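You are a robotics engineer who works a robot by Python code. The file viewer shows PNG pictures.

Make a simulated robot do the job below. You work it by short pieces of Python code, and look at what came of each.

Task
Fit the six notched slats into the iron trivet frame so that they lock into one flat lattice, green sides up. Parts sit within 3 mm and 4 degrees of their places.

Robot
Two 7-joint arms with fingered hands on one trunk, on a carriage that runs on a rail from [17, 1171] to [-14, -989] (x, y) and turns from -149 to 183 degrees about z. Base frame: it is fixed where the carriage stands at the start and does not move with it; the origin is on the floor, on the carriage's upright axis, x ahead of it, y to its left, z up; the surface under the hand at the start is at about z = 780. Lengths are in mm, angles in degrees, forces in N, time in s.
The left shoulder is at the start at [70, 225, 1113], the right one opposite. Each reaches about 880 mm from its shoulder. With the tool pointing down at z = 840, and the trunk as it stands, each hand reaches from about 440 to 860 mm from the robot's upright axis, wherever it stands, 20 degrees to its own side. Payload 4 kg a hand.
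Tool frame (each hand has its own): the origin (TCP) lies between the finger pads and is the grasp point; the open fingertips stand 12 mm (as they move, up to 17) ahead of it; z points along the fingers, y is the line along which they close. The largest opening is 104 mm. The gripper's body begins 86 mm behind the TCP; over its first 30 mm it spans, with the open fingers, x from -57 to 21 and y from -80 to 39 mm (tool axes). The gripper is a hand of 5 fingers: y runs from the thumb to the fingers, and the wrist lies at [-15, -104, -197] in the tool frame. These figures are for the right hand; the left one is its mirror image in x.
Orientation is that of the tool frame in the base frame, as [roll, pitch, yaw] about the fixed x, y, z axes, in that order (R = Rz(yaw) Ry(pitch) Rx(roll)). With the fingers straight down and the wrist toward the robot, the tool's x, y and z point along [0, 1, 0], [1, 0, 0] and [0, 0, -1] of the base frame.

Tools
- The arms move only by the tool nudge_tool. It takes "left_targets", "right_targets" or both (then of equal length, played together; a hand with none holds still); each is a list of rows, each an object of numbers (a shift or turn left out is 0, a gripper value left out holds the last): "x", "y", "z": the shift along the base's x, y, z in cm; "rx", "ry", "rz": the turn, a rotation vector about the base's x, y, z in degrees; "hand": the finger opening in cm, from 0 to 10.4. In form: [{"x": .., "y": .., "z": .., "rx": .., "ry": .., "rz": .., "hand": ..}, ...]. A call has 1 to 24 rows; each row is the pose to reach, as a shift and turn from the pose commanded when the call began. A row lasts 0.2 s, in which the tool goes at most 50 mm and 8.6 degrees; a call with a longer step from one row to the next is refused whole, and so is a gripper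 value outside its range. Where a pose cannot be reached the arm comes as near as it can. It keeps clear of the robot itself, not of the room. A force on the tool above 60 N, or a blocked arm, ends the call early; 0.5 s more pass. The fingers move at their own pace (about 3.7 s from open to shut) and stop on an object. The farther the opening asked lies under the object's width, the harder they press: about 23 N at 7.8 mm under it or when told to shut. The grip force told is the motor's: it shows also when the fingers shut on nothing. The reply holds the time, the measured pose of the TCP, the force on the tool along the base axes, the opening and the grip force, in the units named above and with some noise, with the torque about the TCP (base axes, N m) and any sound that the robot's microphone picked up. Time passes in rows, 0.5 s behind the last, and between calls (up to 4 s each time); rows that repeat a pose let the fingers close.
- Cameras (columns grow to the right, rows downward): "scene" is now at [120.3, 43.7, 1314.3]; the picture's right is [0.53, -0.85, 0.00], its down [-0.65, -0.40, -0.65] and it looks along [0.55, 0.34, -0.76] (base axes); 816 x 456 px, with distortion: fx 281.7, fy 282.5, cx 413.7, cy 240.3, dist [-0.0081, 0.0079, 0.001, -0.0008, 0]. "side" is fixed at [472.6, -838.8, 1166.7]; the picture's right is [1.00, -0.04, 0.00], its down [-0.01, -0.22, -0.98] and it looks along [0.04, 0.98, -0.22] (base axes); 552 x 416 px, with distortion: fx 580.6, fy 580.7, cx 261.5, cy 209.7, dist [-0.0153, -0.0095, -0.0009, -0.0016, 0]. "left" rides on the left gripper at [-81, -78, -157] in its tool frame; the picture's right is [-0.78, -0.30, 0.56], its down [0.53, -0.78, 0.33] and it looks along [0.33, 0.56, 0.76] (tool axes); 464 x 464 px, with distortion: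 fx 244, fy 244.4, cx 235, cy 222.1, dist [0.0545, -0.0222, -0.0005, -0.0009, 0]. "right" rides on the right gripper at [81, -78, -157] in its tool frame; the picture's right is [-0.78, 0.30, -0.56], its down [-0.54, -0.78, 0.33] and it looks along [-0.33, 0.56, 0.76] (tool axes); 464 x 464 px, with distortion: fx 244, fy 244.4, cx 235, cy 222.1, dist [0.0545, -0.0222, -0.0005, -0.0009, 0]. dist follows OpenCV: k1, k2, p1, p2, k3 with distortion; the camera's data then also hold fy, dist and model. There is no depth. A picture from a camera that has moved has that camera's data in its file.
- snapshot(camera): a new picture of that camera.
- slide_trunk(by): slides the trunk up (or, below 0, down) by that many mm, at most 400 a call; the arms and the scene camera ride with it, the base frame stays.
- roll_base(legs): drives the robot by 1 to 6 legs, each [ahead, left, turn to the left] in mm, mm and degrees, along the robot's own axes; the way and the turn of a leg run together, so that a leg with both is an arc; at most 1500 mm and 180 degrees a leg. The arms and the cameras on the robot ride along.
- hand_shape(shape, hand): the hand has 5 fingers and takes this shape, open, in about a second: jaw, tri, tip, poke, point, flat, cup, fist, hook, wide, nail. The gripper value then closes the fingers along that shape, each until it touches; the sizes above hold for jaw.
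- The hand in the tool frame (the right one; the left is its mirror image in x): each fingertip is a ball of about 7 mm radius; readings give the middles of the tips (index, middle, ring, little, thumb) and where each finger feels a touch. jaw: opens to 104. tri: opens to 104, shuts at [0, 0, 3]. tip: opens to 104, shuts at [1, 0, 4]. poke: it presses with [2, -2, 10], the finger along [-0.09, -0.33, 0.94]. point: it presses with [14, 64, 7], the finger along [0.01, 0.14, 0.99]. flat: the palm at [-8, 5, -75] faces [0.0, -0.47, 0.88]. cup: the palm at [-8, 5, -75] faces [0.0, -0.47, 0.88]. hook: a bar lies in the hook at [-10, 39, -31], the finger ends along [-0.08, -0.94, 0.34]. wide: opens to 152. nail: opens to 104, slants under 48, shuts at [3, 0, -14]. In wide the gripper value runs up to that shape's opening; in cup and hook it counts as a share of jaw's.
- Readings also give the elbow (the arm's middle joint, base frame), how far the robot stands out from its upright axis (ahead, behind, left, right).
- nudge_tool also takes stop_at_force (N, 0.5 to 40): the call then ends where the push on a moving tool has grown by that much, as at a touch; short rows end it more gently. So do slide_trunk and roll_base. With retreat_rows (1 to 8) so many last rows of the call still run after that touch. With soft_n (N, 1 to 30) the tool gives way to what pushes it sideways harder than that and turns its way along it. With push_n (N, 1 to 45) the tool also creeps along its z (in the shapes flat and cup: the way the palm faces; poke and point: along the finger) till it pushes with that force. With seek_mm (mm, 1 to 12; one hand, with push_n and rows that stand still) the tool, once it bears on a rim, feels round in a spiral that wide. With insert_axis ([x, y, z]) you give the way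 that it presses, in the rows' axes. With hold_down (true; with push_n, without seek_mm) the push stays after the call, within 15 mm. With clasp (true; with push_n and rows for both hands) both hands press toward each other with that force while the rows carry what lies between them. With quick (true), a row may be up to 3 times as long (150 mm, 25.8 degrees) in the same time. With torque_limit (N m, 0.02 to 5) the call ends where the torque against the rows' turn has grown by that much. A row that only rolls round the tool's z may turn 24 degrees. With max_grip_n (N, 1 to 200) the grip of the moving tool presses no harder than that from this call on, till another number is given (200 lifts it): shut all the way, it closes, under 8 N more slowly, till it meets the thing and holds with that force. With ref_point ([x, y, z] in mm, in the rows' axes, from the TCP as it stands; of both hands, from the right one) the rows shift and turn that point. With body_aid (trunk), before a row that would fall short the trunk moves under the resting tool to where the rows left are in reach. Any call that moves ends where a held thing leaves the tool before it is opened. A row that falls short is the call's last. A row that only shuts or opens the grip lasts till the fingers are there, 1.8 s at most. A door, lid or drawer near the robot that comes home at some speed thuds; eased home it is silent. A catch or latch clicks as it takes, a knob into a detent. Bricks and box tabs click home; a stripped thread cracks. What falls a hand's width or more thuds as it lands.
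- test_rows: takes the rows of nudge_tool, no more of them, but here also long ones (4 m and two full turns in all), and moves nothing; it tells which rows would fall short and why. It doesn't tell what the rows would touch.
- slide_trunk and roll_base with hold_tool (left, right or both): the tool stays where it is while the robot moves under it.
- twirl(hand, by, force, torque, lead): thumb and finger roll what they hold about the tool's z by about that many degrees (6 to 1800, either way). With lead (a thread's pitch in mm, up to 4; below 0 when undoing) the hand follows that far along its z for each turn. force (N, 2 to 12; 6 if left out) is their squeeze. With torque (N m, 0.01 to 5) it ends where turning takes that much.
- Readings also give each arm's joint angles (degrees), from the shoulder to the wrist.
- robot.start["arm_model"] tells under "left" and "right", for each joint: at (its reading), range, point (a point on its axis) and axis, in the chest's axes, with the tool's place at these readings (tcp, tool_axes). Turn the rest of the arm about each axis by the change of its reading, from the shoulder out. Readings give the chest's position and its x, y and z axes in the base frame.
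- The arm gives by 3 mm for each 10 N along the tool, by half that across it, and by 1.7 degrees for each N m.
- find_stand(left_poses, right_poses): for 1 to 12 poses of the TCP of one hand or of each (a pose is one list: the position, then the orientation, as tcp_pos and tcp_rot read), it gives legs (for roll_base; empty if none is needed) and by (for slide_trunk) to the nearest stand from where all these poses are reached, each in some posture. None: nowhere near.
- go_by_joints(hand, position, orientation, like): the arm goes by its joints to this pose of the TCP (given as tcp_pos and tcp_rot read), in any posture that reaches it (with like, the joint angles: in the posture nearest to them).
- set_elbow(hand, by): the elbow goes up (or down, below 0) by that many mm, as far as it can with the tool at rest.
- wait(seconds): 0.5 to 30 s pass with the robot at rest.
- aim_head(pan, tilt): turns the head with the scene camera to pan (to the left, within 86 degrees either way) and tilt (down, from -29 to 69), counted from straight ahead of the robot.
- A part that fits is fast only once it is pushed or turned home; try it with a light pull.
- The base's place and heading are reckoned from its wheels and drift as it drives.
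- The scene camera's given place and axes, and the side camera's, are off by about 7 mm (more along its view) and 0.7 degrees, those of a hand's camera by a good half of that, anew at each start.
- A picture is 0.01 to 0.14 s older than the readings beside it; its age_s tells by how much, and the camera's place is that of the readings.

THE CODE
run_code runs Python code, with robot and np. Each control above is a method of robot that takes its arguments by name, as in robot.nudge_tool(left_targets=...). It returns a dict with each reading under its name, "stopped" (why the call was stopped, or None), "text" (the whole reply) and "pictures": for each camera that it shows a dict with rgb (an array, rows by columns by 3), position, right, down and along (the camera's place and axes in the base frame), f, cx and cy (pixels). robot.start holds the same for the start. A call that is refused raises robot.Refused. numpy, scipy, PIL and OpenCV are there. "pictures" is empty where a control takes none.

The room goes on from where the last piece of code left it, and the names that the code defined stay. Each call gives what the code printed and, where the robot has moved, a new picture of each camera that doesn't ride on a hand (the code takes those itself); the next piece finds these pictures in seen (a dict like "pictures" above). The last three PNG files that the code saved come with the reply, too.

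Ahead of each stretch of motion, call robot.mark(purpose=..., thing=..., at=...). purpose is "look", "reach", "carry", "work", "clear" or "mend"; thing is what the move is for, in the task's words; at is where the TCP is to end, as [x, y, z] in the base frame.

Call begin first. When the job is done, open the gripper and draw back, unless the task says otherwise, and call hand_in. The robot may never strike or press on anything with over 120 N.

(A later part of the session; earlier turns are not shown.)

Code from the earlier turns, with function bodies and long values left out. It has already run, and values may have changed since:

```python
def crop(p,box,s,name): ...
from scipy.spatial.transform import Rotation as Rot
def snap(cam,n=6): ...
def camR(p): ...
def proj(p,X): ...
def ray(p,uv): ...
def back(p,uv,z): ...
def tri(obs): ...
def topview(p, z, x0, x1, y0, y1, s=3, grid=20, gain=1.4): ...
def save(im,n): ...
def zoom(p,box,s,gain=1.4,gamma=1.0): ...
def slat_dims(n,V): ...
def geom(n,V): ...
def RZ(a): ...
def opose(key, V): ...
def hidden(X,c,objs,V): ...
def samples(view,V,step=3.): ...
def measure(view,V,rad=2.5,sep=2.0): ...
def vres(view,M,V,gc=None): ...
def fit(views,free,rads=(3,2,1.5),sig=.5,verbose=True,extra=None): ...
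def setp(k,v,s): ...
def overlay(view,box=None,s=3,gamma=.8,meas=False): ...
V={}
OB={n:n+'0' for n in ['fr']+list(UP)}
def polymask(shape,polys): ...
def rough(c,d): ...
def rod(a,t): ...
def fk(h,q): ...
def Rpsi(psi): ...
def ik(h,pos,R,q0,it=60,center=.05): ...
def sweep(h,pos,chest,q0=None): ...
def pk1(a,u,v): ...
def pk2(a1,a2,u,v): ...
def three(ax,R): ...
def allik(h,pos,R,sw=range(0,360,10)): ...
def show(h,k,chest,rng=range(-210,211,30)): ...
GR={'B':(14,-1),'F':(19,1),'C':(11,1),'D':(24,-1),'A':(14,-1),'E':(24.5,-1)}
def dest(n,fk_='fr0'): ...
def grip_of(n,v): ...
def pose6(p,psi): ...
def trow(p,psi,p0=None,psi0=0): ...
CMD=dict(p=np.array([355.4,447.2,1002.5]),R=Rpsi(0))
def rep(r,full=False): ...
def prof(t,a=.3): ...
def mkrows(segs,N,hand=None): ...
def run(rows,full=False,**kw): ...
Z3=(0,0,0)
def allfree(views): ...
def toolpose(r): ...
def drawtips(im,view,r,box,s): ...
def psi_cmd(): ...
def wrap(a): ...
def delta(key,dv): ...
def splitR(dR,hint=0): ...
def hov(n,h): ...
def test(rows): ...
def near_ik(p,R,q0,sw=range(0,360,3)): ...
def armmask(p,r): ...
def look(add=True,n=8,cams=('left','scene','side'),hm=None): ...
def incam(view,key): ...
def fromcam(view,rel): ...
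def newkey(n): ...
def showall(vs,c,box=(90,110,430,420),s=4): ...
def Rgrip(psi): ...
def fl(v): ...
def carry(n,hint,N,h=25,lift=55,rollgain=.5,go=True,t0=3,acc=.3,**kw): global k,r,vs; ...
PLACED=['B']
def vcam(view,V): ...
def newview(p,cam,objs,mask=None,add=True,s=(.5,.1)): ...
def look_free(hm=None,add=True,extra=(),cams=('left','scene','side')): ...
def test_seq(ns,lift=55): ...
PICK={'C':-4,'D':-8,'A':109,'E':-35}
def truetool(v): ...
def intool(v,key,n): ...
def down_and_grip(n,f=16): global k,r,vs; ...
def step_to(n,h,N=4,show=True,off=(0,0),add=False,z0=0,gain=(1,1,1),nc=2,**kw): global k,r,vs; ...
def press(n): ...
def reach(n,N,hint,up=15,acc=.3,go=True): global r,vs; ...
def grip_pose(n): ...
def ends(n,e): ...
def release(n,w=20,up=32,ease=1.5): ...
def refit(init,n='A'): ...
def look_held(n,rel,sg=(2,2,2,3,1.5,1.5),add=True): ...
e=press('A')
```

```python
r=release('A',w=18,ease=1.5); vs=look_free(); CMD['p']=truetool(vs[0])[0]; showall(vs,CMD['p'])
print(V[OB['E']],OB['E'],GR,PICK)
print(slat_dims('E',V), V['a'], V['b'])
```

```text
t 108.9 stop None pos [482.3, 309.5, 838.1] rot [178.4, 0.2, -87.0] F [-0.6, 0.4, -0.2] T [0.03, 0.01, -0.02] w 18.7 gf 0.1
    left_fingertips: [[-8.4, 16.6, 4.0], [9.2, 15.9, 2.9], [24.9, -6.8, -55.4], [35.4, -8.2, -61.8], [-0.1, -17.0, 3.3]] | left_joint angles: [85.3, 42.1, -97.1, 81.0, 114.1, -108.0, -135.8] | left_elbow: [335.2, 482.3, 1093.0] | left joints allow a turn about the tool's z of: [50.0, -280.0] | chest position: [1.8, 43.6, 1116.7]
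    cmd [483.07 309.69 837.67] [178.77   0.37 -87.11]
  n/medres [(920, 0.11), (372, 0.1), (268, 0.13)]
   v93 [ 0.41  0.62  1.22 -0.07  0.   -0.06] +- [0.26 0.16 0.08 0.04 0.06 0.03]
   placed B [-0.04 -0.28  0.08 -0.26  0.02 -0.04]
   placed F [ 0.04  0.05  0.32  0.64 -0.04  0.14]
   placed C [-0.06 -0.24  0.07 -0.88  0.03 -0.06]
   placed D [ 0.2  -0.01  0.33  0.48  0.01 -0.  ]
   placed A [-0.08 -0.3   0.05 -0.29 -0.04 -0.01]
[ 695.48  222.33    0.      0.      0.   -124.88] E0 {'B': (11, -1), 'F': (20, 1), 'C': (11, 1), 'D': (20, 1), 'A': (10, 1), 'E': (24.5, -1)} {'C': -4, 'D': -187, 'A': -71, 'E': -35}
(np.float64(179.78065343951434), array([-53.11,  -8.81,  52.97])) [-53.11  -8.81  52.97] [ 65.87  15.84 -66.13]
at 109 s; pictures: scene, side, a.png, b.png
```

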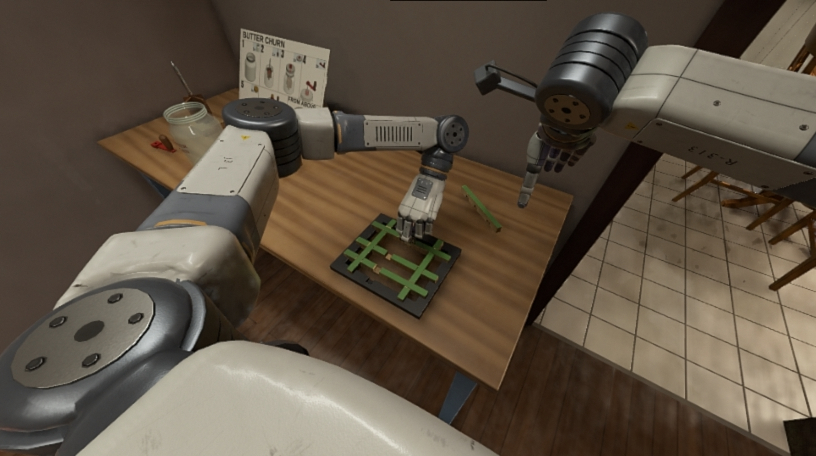

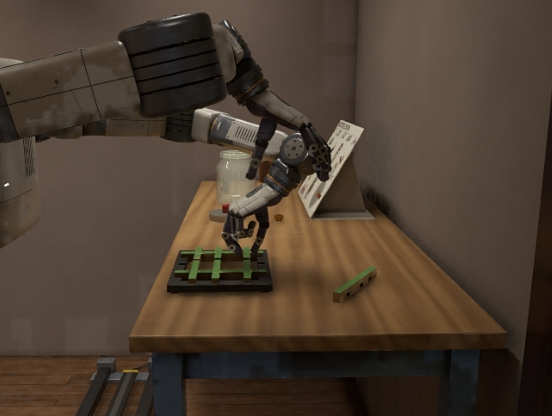

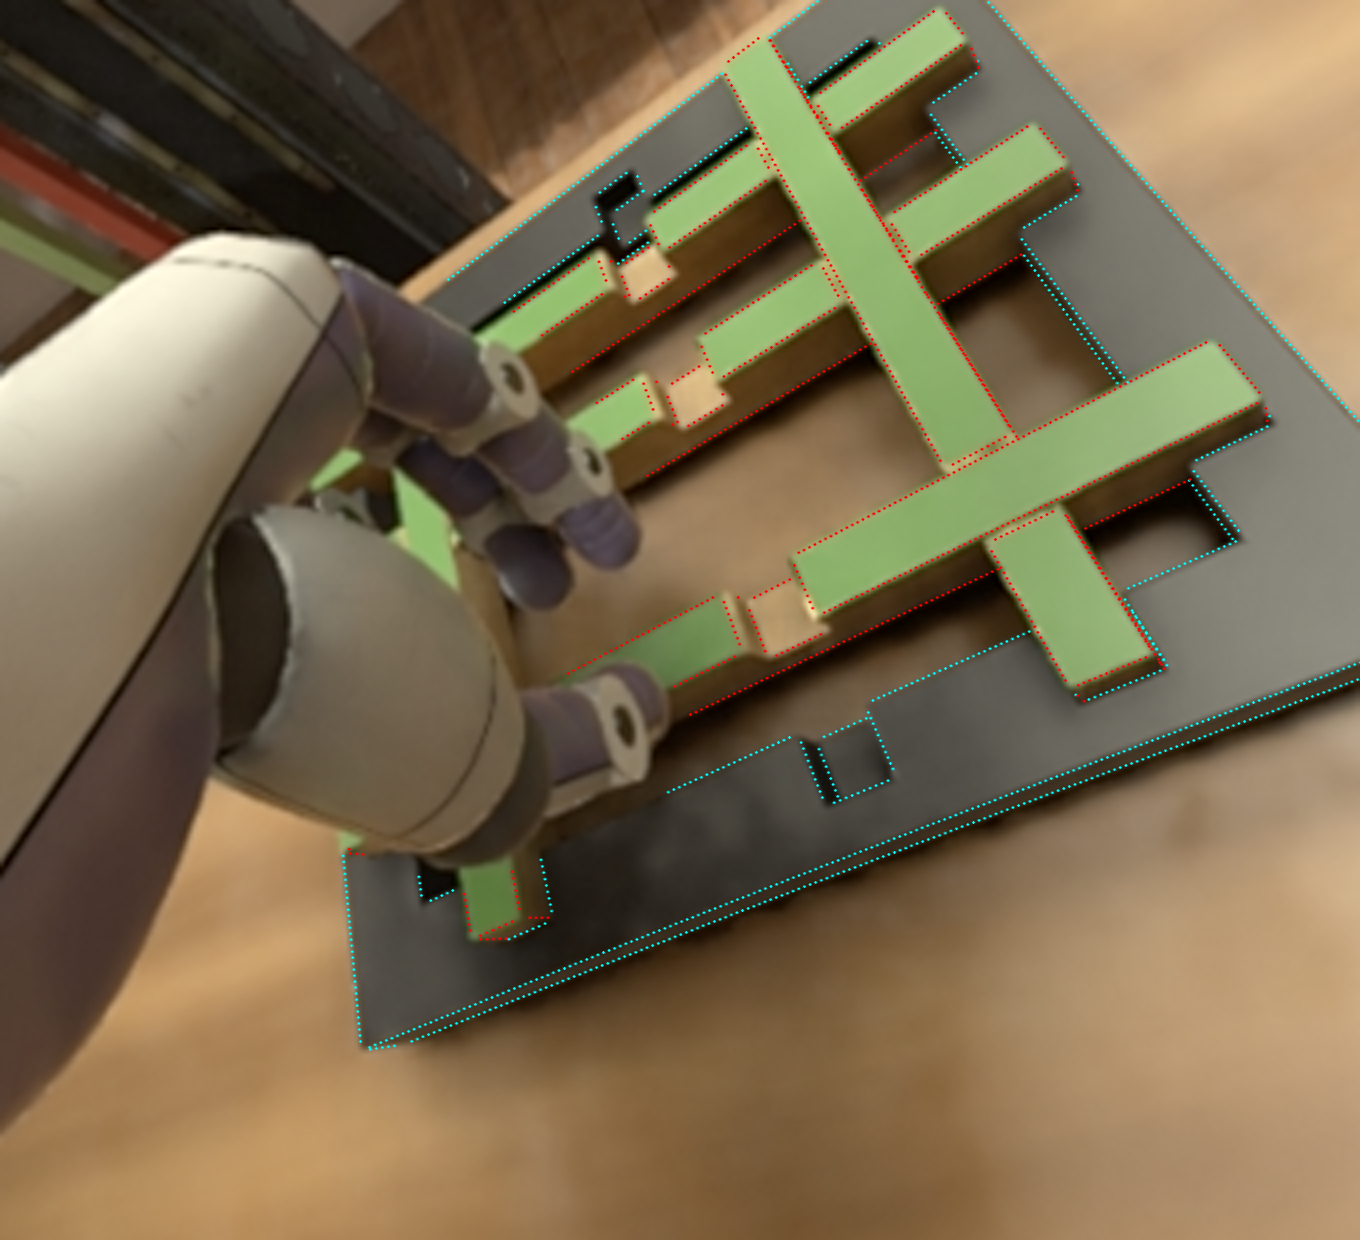

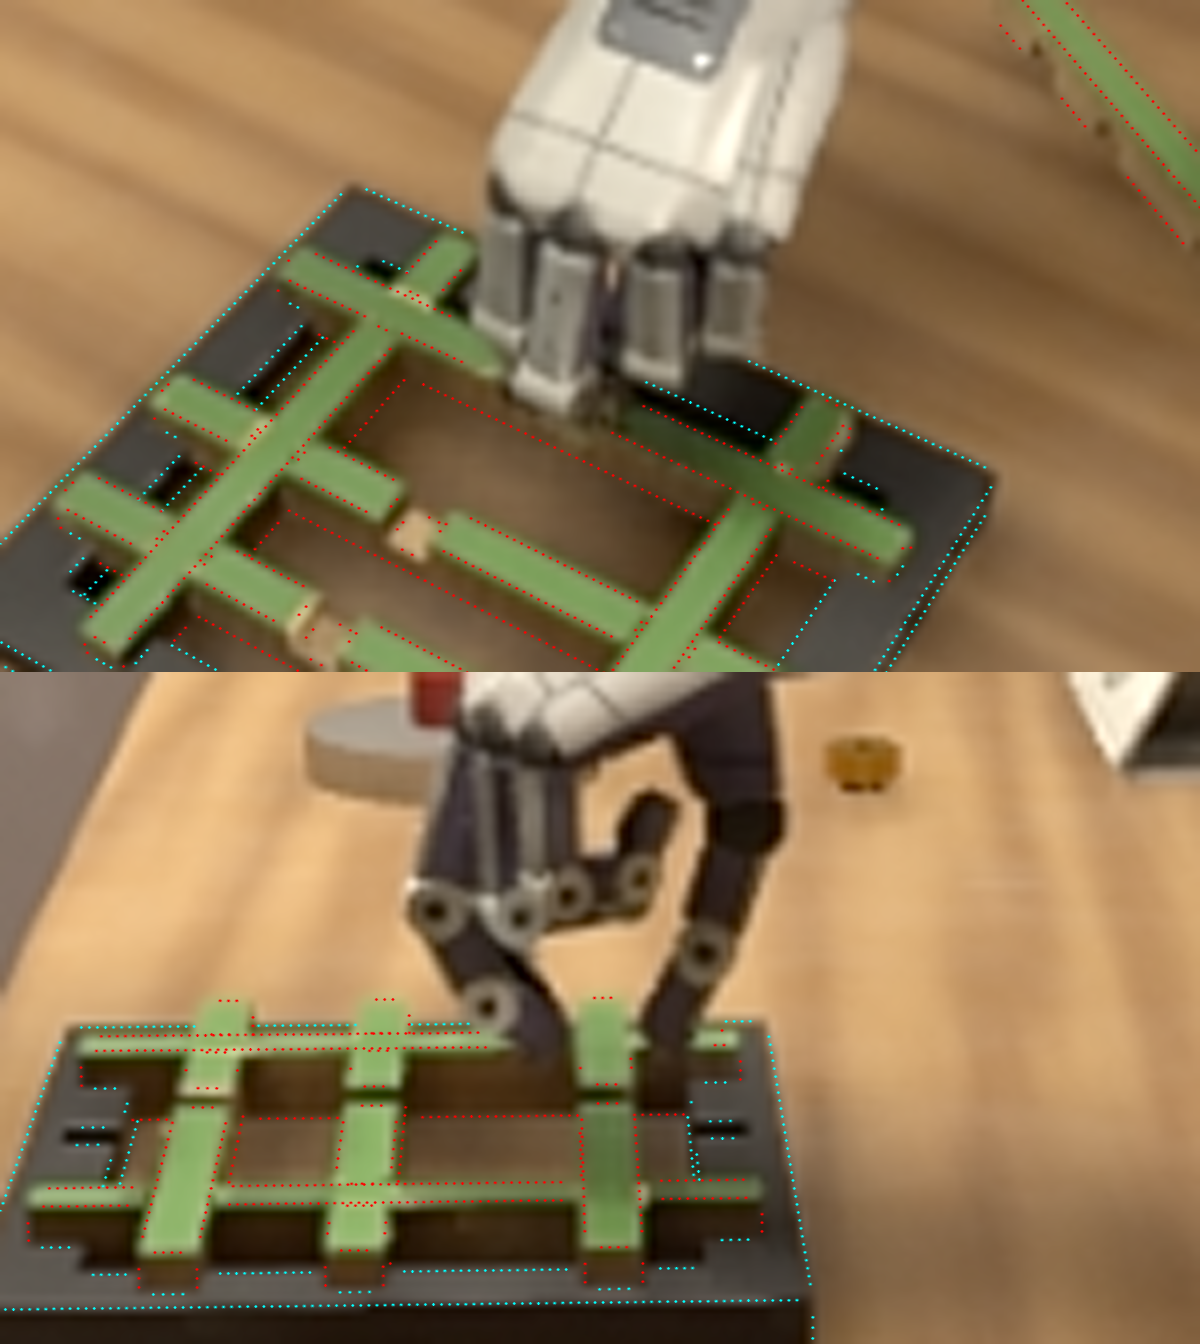

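```python
GR['E']=(22,-1)
def rowof(p,psi,psi0=-177.1):
    rv=Rot.from_matrix(Rgrip(psi)@CMD['R'].T).as_rotvec(degrees=True)
    a=np.linalg.norm(rv)
    if abs(rv[2]-(psi-psi0))>180: rv=rv/a*(a-360)
    d=(p-CMD['p'])/10
    return dict(zip(('x','y','z','rx','ry','rz'),fl([*d,*rv])))
p,a=grip_pose('E');q,b=grip_of('E',dest('E'));print(p,a,q,b)
up=np.array([0,0,58]);P0=CMD['p'].copy()
way=[(P0+(p+[0,0,55]-P0)*f,-177+(a+177)*f) for f in (.25,.5,.75,1)]+[(p,a),(p+up,a)]
for f,g in ((.2,.4),(.4,.75),(.6,1),(.8,1),(1,1)):
    way.append((p+up+(q-p)*[f,g,0],a+(b-a)*f))
way+=[(q+[0,0,25],b),(q-[0,0,3],b),(q+[0,0,3],b+4),(q+[0,0,35],b)]
rows=[rowof(*w) for w in way]
t=robot.test_rows(left_targets=rows);print(t['text'])
print(r['right_tcp_pos'],r['right_tcp_rot'])
print(r['text'])
```

```text
[682.4  204.61 797.78] -33.684908530929675 [452.58 334.35 805.9 ] 90.00050620033576
every row is in reach
left fingertips at the last pose, as now bent (base frame): [[459.0, 351.0, 838.0], [442.0, 351.0, 839.0], [426.0, 325.0, 896.0], [415.0, 324.0, 903.0], [451.0, 318.0, 837.0]]
[546.6, 108.9, 1022.2] [-179.9, 0.1, 89.9]
time_s: 108.9
left_tcp_pos: [482.3, 309.5, 838.1]
left_tcp_rot: [178.4, 0.2, -87.0]
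left_contact_force: [-0.6, 0.4, -0.2]
left_torque: [0.03, 0.01, -0.02]
left_grip_width: 18.7
left_grip_force: 0.1
left_shape: tri
left_fingertips: [[-8.4, 16.6, 4.0], [9.2, 15.9, 2.9], [24.9, -6.8, -55.4], [35.4, -8.2, -61.8], [-0.1, -17.0, 3.3]]
left_joint angles: [85.3, 42.1, -97.1, 81.0, 114.1, -108.0, -135.8]
left_elbow: [335.2, 482.3, 1093.0]
right_tcp_pos: [546.6, 108.9, 1022.2]
right_tcp_rot: [-179.9, 0.1, 89.9]
right_contact_force: [0.4, 0.2, -0.1]
right_torque: [-0.04, 0.0, 0.02]
right_grip_width: 103.5
right_grip_force: 0.2
right_shape: jaw
right_fingertips: [[6.2, 58.1, 2.9], [-11.1, 59.6, 4.4], [-27.9, 59.1, 0.2], [-43.2, 56.8, -18.2], [0.6, -59.3, 1.7]]
right_joint angles: [102.0, 10.4, -85.8, 95.6, -114.5, 91.7, -96.1]
right_elbow: [402.7, -221.3, 1186.8]
left joints allow a turn about the tool's z of: [50.0, -280.0]
trunk travel left (down, up): [-612.0, 328.0]
robot x, y, heading: [5.4, 46.3, 0.4]
stands out: [654.0, 228.0, 1348.0, 1255.0]
chest position: [1.8, 43.6, 1116.7]
chest axes: [[1.0, -0.0002, 0.0], [0.0002, 1.0, 0.0], [0.0, 0.0, 1.0]]
head pan, tilt: [31.8, 49.5]
at 109 s; pictures: scene, side
```

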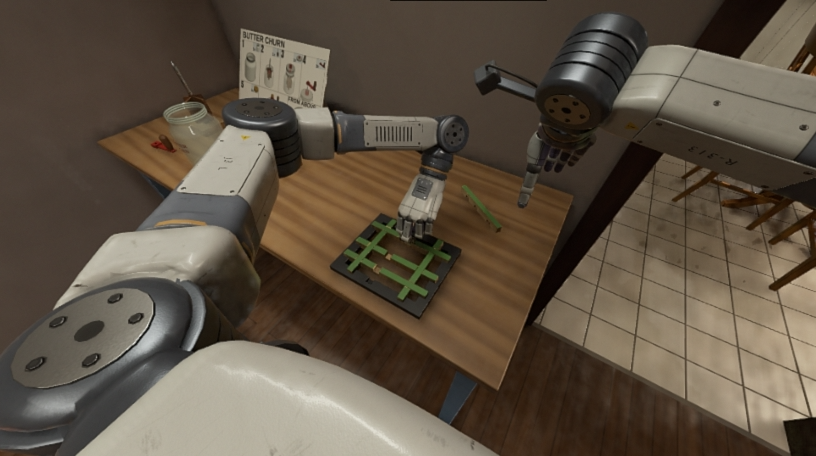

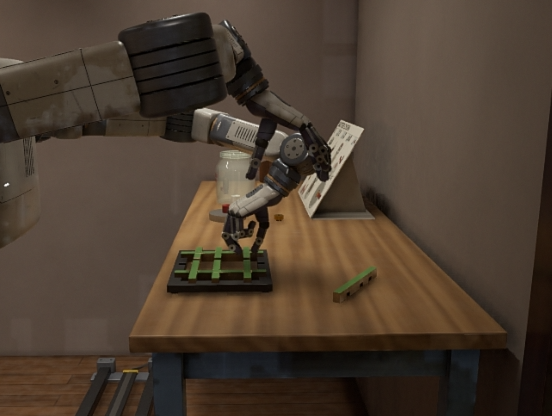

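```python
RRt=Rot.from_euler('xyz',r['right_tcp_rot'],degrees=True).as_matrix();PRt=np.array(r['right_tcp_pos'])
def boxd(x,lo,hi): 
    x=RRt.T@(x-PRt);return np.linalg.norm(np.maximum(0,np.maximum(np.array(lo)-x,x-np.array(hi))))
def clear(rows,P,R):
    out=[]
    for w in rows:
        pp=P+10*np.array([w['x'],w['y'],w['z']]);Rr=Rot.from_rotvec([w['rx'],w['ry'],w['rz']],degrees=True).as_matrix()@R
        cam=pp+Rr@[-81,-78,-157];wr=pp+Rr@[15,-104,-197]
        out.append([boxd(cam,[-58,-68,-129],[24,74,11]),boxd(wr,[-58,-68,-129],[24,74,11]),np.linalg.norm(wr-(PRt+RRt@[81,-78,-157])),*cam,*wr])
    return np.round(out)
def steps(rows):
    a=np.array([[0]*6]+[[w[c] for c in ('x','y','z','rx','ry','rz')] for w in rows]);d=np.diff(a,axis=0)
    return np.linalg.norm(d[:,:3],axis=1).max()*10,np.linalg.norm(d[:,3:],axis=1).max()
d=p+[0,0,28]-CMD['p'];tl,aa=splitR(Rgrip(a)@CMD['R'].T,142);N=23
rows=mkrows([(Z3,tl,0,N-2),([0,0,15],Z3,0,4),([d[0],d[1],0],(0,0,aa),0,N-1,.2),([0,0,d[2]-15],Z3,N-5,N)],N,hand=24)
print(steps(rows));print(clear(rows,CMD['p'],CMD['R']))
d=q+[0,0,26]-p;N=24
rows2=mkrows([([0,0,52],Z3,0,5),([0,d[1],0],Z3,2,13),([d[0],0,0],Z3,5,N-3),(Z3,(0,0,124),3,N-3,.17),([0,0,d[2]-52],Z3,N-5,N)],N)
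print(steps(rows2));print(clear(rows2,p,Rgrip(a)))
```

```text
(np.float64(12.782888718908577), np.float64(8.149672325928204))
[[ 261.  167.  220.  560.  394.  996.  594.  299. 1035.]
 [ 263.  170.  220.  560.  395. 1001.  598.  303. 1040.]
 [ 265.  175.  224.  559.  397. 1007.  604.  308. 1045.]
 [ 267.  183.  231.  557.  399. 1009.  612.  316. 1048.]
 [ 267.  192.  241.  554.  400. 1009.  620.  325. 1047.]
 [ 266.  201.  250.  550.  399. 1008.  626.  334. 1047.]
 [ 262.  209.  257.  545.  395. 1008.  629.  342. 1047.]
 [ 257.  216.  262.  540.  389. 1008.  631.  349. 1047.]
 [ 248.  221.  266.  535.  381. 1008.  631.  354. 1047.]
 [ 238.  225.  267.  531.  371. 1008.  630.  357. 1047.]
 [ 225.  226.  267.  527.  358. 1008.  627.  359. 1047.]
 [ 211.  226.  264.  525.  344. 1008.  623.  359. 1046.]
 [ 194.  223.  260.  523.  327. 1007.  619.  356. 1046.]
 [ 176.  218.  254.  524.  309. 1007.  614.  351. 1046.]
 [ 156.  211.  247.  526.  289. 1007.  610.  344. 1046.]
 [ 136.  202.  239.  530.  269. 1007.  605.  335. 1046.]
 [ 114.  190.  230.  537.  247. 1007.  602.  323. 1046.]
 [  92.  176.  221.  545.  225. 1007.  599.  309. 1046.]
 [  75.  164.  216.  554.  207. 1004.  598.  297. 1043.]
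 [  63.  154.  215.  561.  194.  997.  597.  287. 1036.]
 [  58.  149.  218.  566.  187.  989.  597.  281. 1028.]
 [  59.  146.  222.  567.  184.  982.  597.  279. 1021.]
 [  60.  146.  224.  567.  184.  979.  597.  279. 1018.]]
(np.float64(25.356597326928547), np.float64(8.299900000000008))
[[  75.  147.  241.  567.  184.  956.  597.  279.  995.]
 [  66.  147.  231.  567.  184.  970.  597.  279. 1009.]
 [  60.  149.  221.  567.  187.  985.  597.  282. 1024.]
 [  60.  155.  214.  568.  192.  998.  596.  287. 1037.]
 [  64.  161.  210.  570.  196. 1003.  591.  294. 1042.]
 [  67.  166.  208.  572.  200. 1003.  581.  299. 1042.]
 [  69.  168.  202.  573.  201. 1003.  568.  301. 1042.]
 [  72.  169.  196.  572.  204. 1003.  553.  302. 1042.]
 [  76.  170.  189.  569.  209. 1003.  535.  303. 1042.]
 [  82.  170.  184.  563.  215. 1003.  516.  303. 1042.]
 [  87.  167.  178.  557.  219. 1003.  498.  300. 1042.]
 [  88.  159.  171.  552.  220. 1003.  482.  292. 1042.]
 [  86.  147.  163.  548.  219. 1003.  469.  279. 1042.]
 [  85.  134.  157.  544.  217. 1003.  457.  266. 1042.]
 [  86.  124.  152.  541.  218. 1003.  447.  254. 1042.]
 [  89.  117.  150.  537.  221. 1003.  439.  243. 1042.]
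 [  94.  111.  148.  534.  227. 1003.  434.  234. 1042.]
 [ 102.  105.  146.  534.  235. 1003.  434.  228. 1042.]
 [ 110.  100.  145.  534.  243. 1003.  436.  224. 1042.]
 [ 116.   98.  146.  534.  248. 1002.  438.  222. 1041.]
 [ 118.   98.  150.  534.  250.  997.  438.  222. 1036.]
 [ 119.   98.  155.  534.  250.  992.  438.  222. 1031.]
 [ 120.   98.  159.  534.  250.  987.  438.  222. 1026.]
 [ 120.   98.  161.  534.  250.  985.  438.  222. 1024.]]
at 109 s; pictures: none, as the robot has not moved
```

```python
reach('E',23,142,up=15,acc=.2)
kE=newkey('E');setp(kE,V[OB['E']],[3,3,.3,.3,.3,2]);OB['E']=kE
vs=look_free(extra=[kE]);showall(vs,CMD['p'])
```

```text
[ 199.23 -104.5   -12.3 ] [-0.43  1.15  0.  ] 143.42462765165942
every row is in reach
t 113.9 stop None pos [679.9, 205.2, 825.6] rot [177.4, 0.2, 56.3] F [-0.3, -0.9, -0.1] T [0.0, -0.02, -0.03] w 23.6 gf 0.0
    left_fingertips: [[-7.6, 19.5, 3.8], [8.8, 19.4, 4.1], [24.9, -6.8, -55.4], [35.4, -8.2, -61.8], [0.1, -19.4, 2.9]] | left_joint angles: [95.5, 36.6, -116.5, 79.7, 90.4, -29.0, 12.9] | left_elbow: [353.9, 461.9, 1133.7] | left joints allow a turn about the tool's z of: [0.0, 0.0] | chest position: [1.8, 43.5, 1116.3]
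    cmd [682.4  204.61 825.78] [177.6   -0.    56.32]
  n/medres [(88, 0.04), (396, 0.11), (278, 0.16)]
   v95 [-0.08  0.6   0.22  0.05 -0.   -0.05] +- [0.33 0.29 0.36 0.08 0.08 0.07]
   placed B [-0.1  -0.17  0.14  0.25  0.05 -0.05]
   placed F [ 0.07  0.05  0.29  0.82 -0.06  0.16]
   placed C [ 0.11 -0.1   0.22 -0.1   0.07 -0.03]
   placed D [ 0.15 -0.07  0.74  1.07 -0.06  0.  ]
   placed A [-0.06 -0.24  0.31  0.18  0.01  0.01]
  n/medres [(89, 0.04), (394, 0.1), (278, 0.15)]
   v97 [ 0.11  0.24  0.09  0.03 -0.03  0.01] +- [0.42 0.39 0.42 0.09 0.09 0.09]
   E140 [ 695.2   221.74    0.17   -0.02   -0.04 -124.81] +- [0.37 0.51 0.21 0.28 0.18 0.14]
   placed B [-0.13 -0.09  0.12  0.18  0.05 -0.06]
   placed F [ 0.12  0.01  0.3   0.84 -0.03  0.18]
   placed C [ 0.18  0.02  0.17  0.04  0.07 -0.02]
   placed D [ 0.13 -0.12  0.84  1.05 -0.06  0.01]
   placed A [-0.06 -0.18  0.33  0.2  -0.    0.01]
at 114 s; pictures: scene, side, a.png, b.png
```

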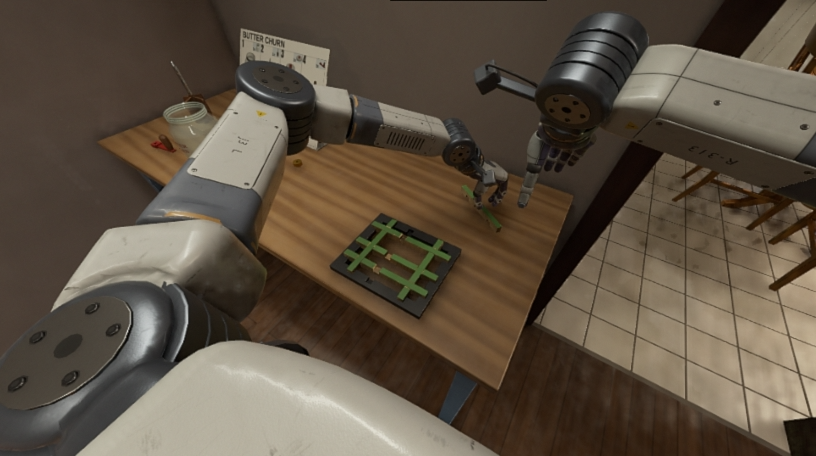

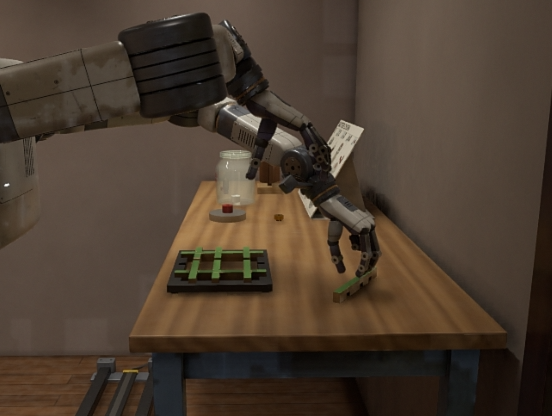

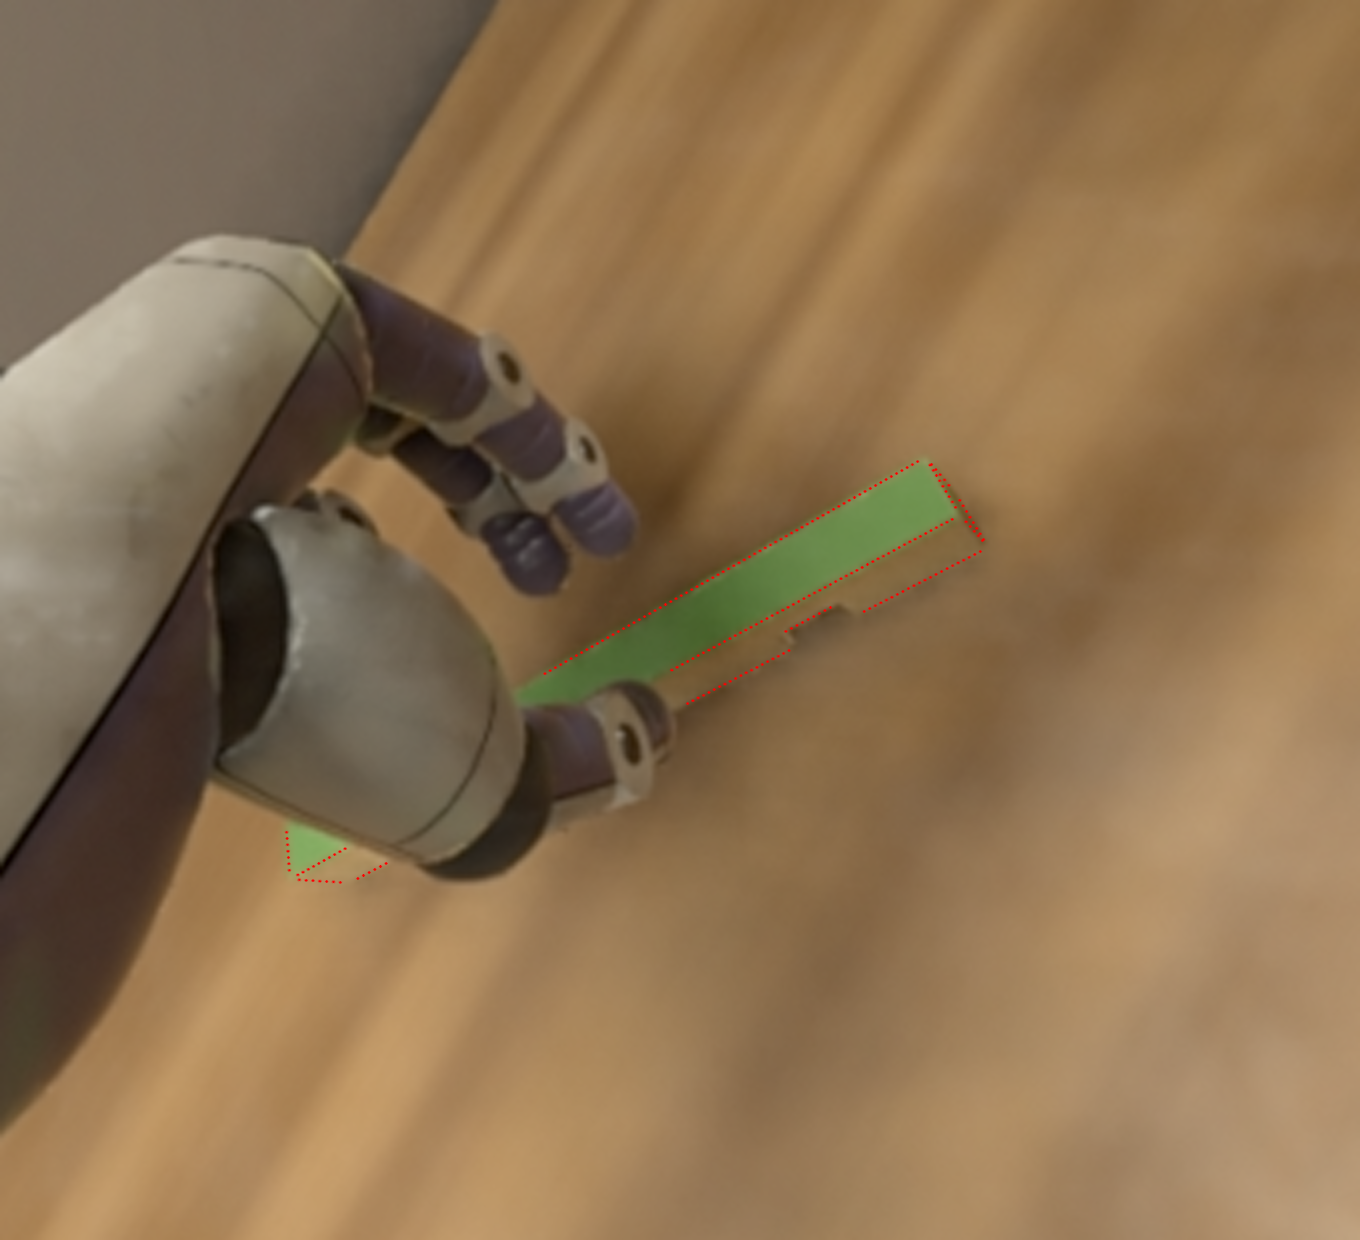

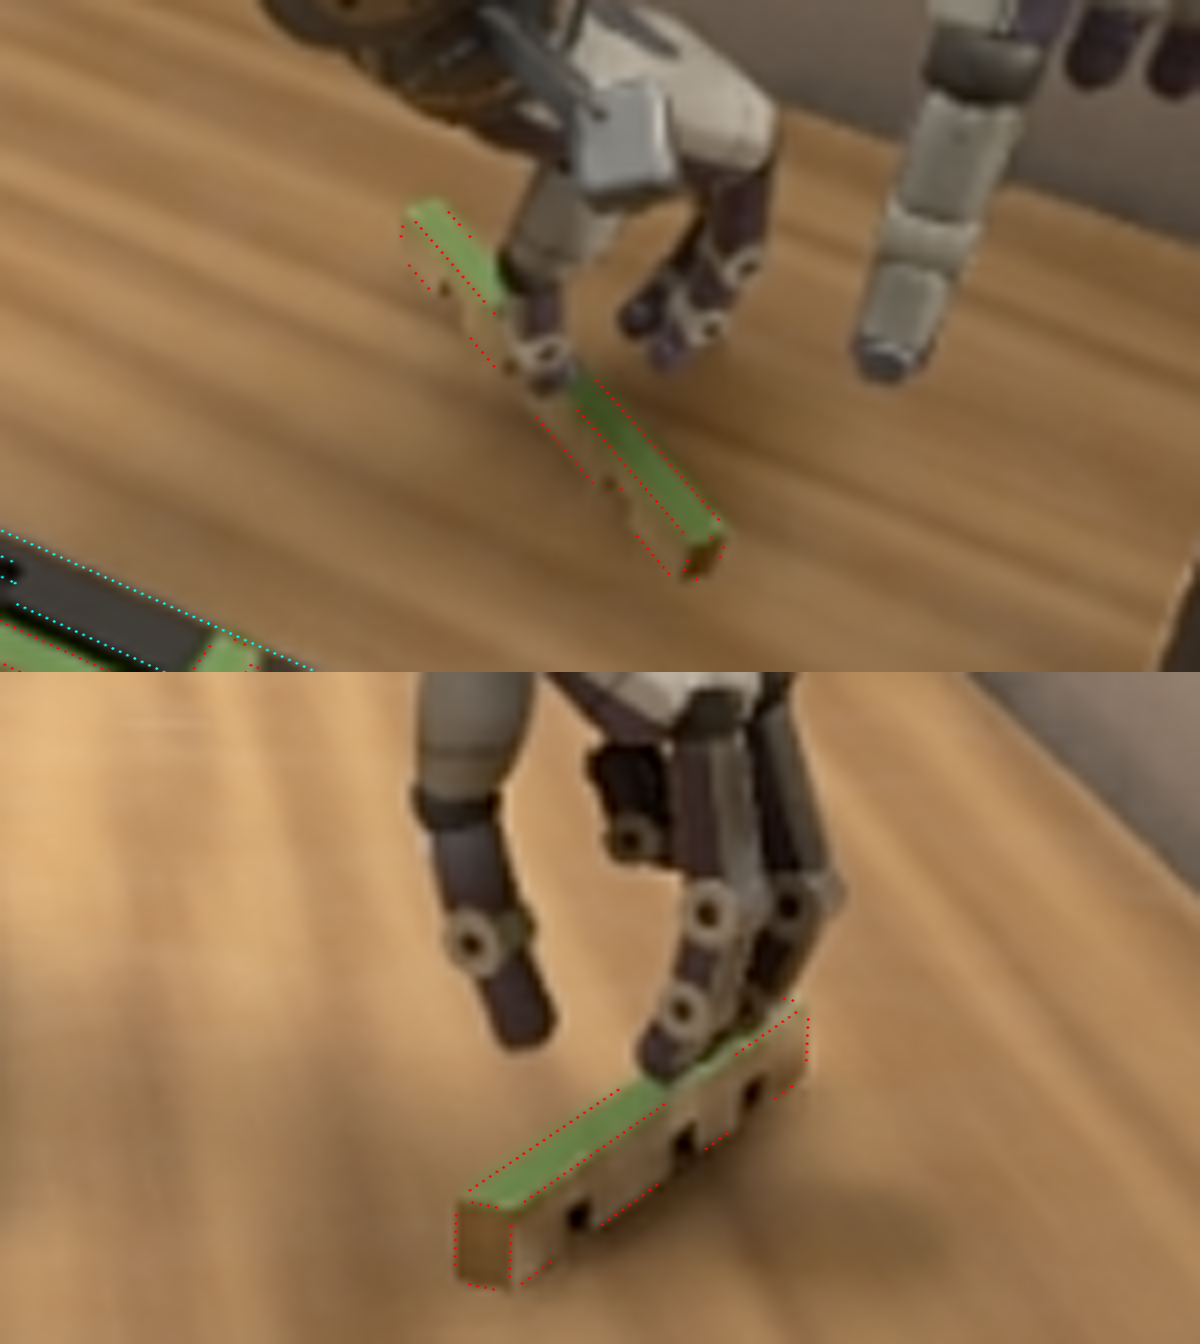

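```python
CMD['p']=truetool(vs[0])[0]
p,a=grip_pose('E');q,b=grip_of('E',dest('E'));print(p,a,q,b,CMD['p'])
up=np.array([0,0,52])
way=[(p,a),(p+up,a)]
for f,g in ((.1,.3),(.2,.5),(.4,.85),(.6,1),(.8,1),(1,1)):
    way.append((p+up+(q-p)*[f,g,0],a+(b-a)*f))
way+=[(q+[0,0,25],b),(q-[0,0,3],b),(q+[0,0,3],b+4),(q+[0,0,35],b)]
rows=[rowof(*w,psi0=-33.7) for w in way]
t=robot.test_rows(left_targets=rows);print(t['text'])
print(robot.test_rows(left_targets=[dict(rz=5),dict(rz=10),dict(rz=20)])['text'])
print(robot.test_rows(left_targets=[dict(rz=-5),dict(rz=-10),dict(rz=-20)])['text'])
print([ (j['range']) for j in robot.start['arm_model']['left']['joints']] if 'joints' in robot.start['arm_model']['left'] else robot.start['arm_model']['left'])
```

```text
[682.15 204.01 797.95] -33.6077930269462 [452.58 334.35 805.9 ] 90.00050620033576 [680.28 203.85 826.  ]
every row is in reach
left fingertips at the last pose, as now bent (base frame): [[461.0, 355.0, 838.0], [444.0, 355.0, 838.0], [428.0, 326.0, 895.0], [417.0, 325.0, 902.0], [453.0, 316.0, 837.0]]
every row is in reach
left fingertips at the last pose, as now bent (base frame): [[697.0, 193.0, 823.0], [701.0, 209.0, 823.0], [677.0, 231.0, 881.0], [679.0, 242.0, 887.0], [661.0, 210.0, 822.0]]
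every row is in reach
left fingertips at the last pose, as now bent (base frame): [[685.0, 185.0, 823.0], [699.0, 195.0, 823.0], [695.0, 227.0, 881.0], [703.0, 235.0, 887.0], [669.0, 221.0, 822.0]]
{'at': [-29.61, 64.87, 65.5, 130.99, 80.66, -94.02, 17.59], 'range': [[-66.0, 170.0], [-23.0, 147.0], [-147.0, 147.0], [2.0, 144.0], [-164.0, 164.0], [-115.0, 115.0], [-172.0, 172.0]], 'point': [[70.0, 155.0, 0.0], [70.0, 225.0, 0.0], [48.6, 317.3, -37.7], [14.0, 540.5, -115.3], [94.3, 528.3, -49.8], [250.3, 462.6, 86.9], [283.4, 462.6, 42.9]], 'axis': [[0.0, -1.0, 0.0], [0.8694, 0.0, -0.4941], [0.2098, -0.9053, 0.3692], [0.6057, -0.1761, -0.776], [-0.717, 0.3022, -0.6282], [-0.2423, -0.953, -0.1819], [-0.6018, 0.0006, 0.7986]], 'slides': [False, False, False, False, False, False, False], 'tcp': [354.8, 447.5, -110.4], 'tool_axes': [[0.0009, 1.0, 0.0], [1.0, -0.0009, 0.0], [0.0, 0.0, -1.0]]}
at 114 s; pictures: scene, side
```

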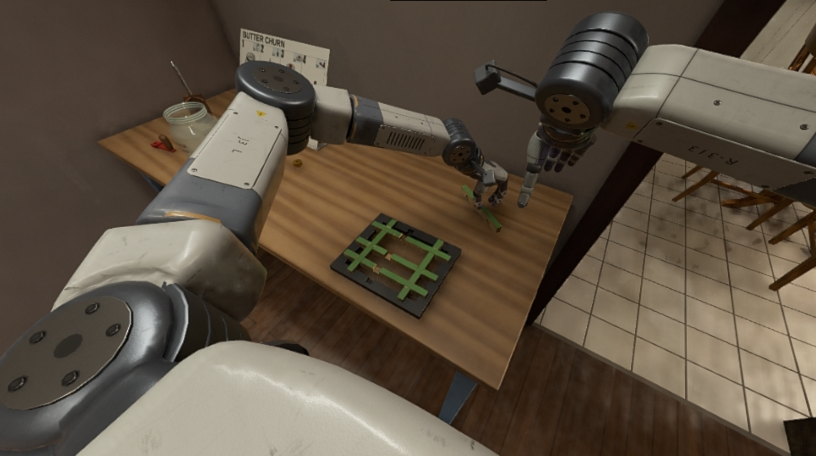

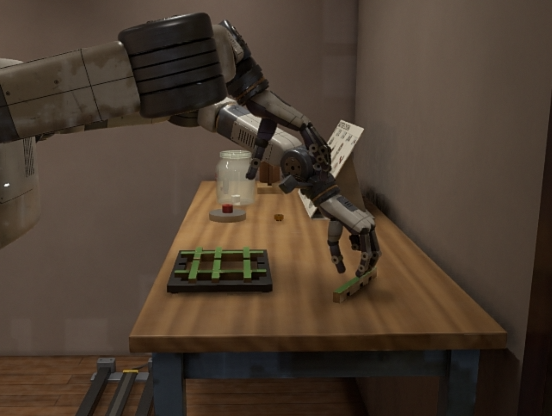

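```python
down_and_grip('E')
```

```text
[  1.87   0.16 -28.05] [-0.   -0.    0.08]
t 115.3 stop None pos [681.9, 205.8, 798.3] rot [177.4, 0.2, 56.3] F [0.3, -0.5, -0.4] T [0.01, 0.0, -0.01] w 23.6 gf 0.1
    left_fingertips: [[-7.6, 19.5, 3.8], [8.8, 19.4, 4.1], [24.9, -6.8, -55.4], [35.4, -8.2, -61.8], [0.1, -19.4, 2.9]] | left_joint angles: [92.1, 35.5, -116.3, 77.2, 89.4, -26.8, 12.2] | left_elbow: [358.6, 451.1, 1117.8] | left joints allow a turn about the tool's z of: [0.0, 0.0] | chest position: [1.7, 43.6, 1116.3]
    cmd [682.15 204.01 797.95] [177.6   -0.    56.39]
t 116.8 stop None pos [682.0, 206.1, 798.3] rot [177.4, 0.2, 56.3] F [1.2, -0.1, 0.5] T [0.02, -0.01, -0.01] w 8.7 gf 16.4
    left_mean force: [-0.01, 0.06, 0.01] | left_fingertips: [[-8.7, 8.5, 3.9], [8.1, 11.5, 4.6], [24.7, -6.8, -60.8], [36.3, -6.9, -67.2], [0.7, -13.7, 2.6]] | left_touch: [[-9.8, 5.9, 3.6], [9.6, 6.3, 3.2], -, -, [-0.1, -8.3, 3.7]] | left_joint angles: [92.1, 35.5, -116.3, 77.2, 89.4, -26.8, 12.2] | left_elbow: [358.6, 451.1, 1117.8] | left joints allow a turn about the tool's z of: [0.0, 0.0] | chest position: [1.7, 43.6, 1116.3]
    cmd [682.15 204.01 797.95] [177.6   -0.    56.39]
was [ 695.2   221.74    0.17   -0.02   -0.04 -124.81]
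  n/medres [(83, 0.07), (383, 0.1), (262, 0.17)]
   E146 [ 695.44  221.73    0.34   -1.06    0.06 -128.43] +- [0.49 0.55 0.25 0.72 0.21 0.15]
   v99 [ 0.27  0.28  0.21  0.03 -0.05  0.03] +- [0.44 0.41 0.44 0.09 0.09 0.1 ]
   v100 [ 0.   -0.09  0.01 -0.02  0.01 -0.01] +- [0.45 0.44 0.4  0.04 0.04 0.06]
in tool [-0.09 -0.81  4.91]
at 117 s; pictures: scene, side, a.png, b.png
```

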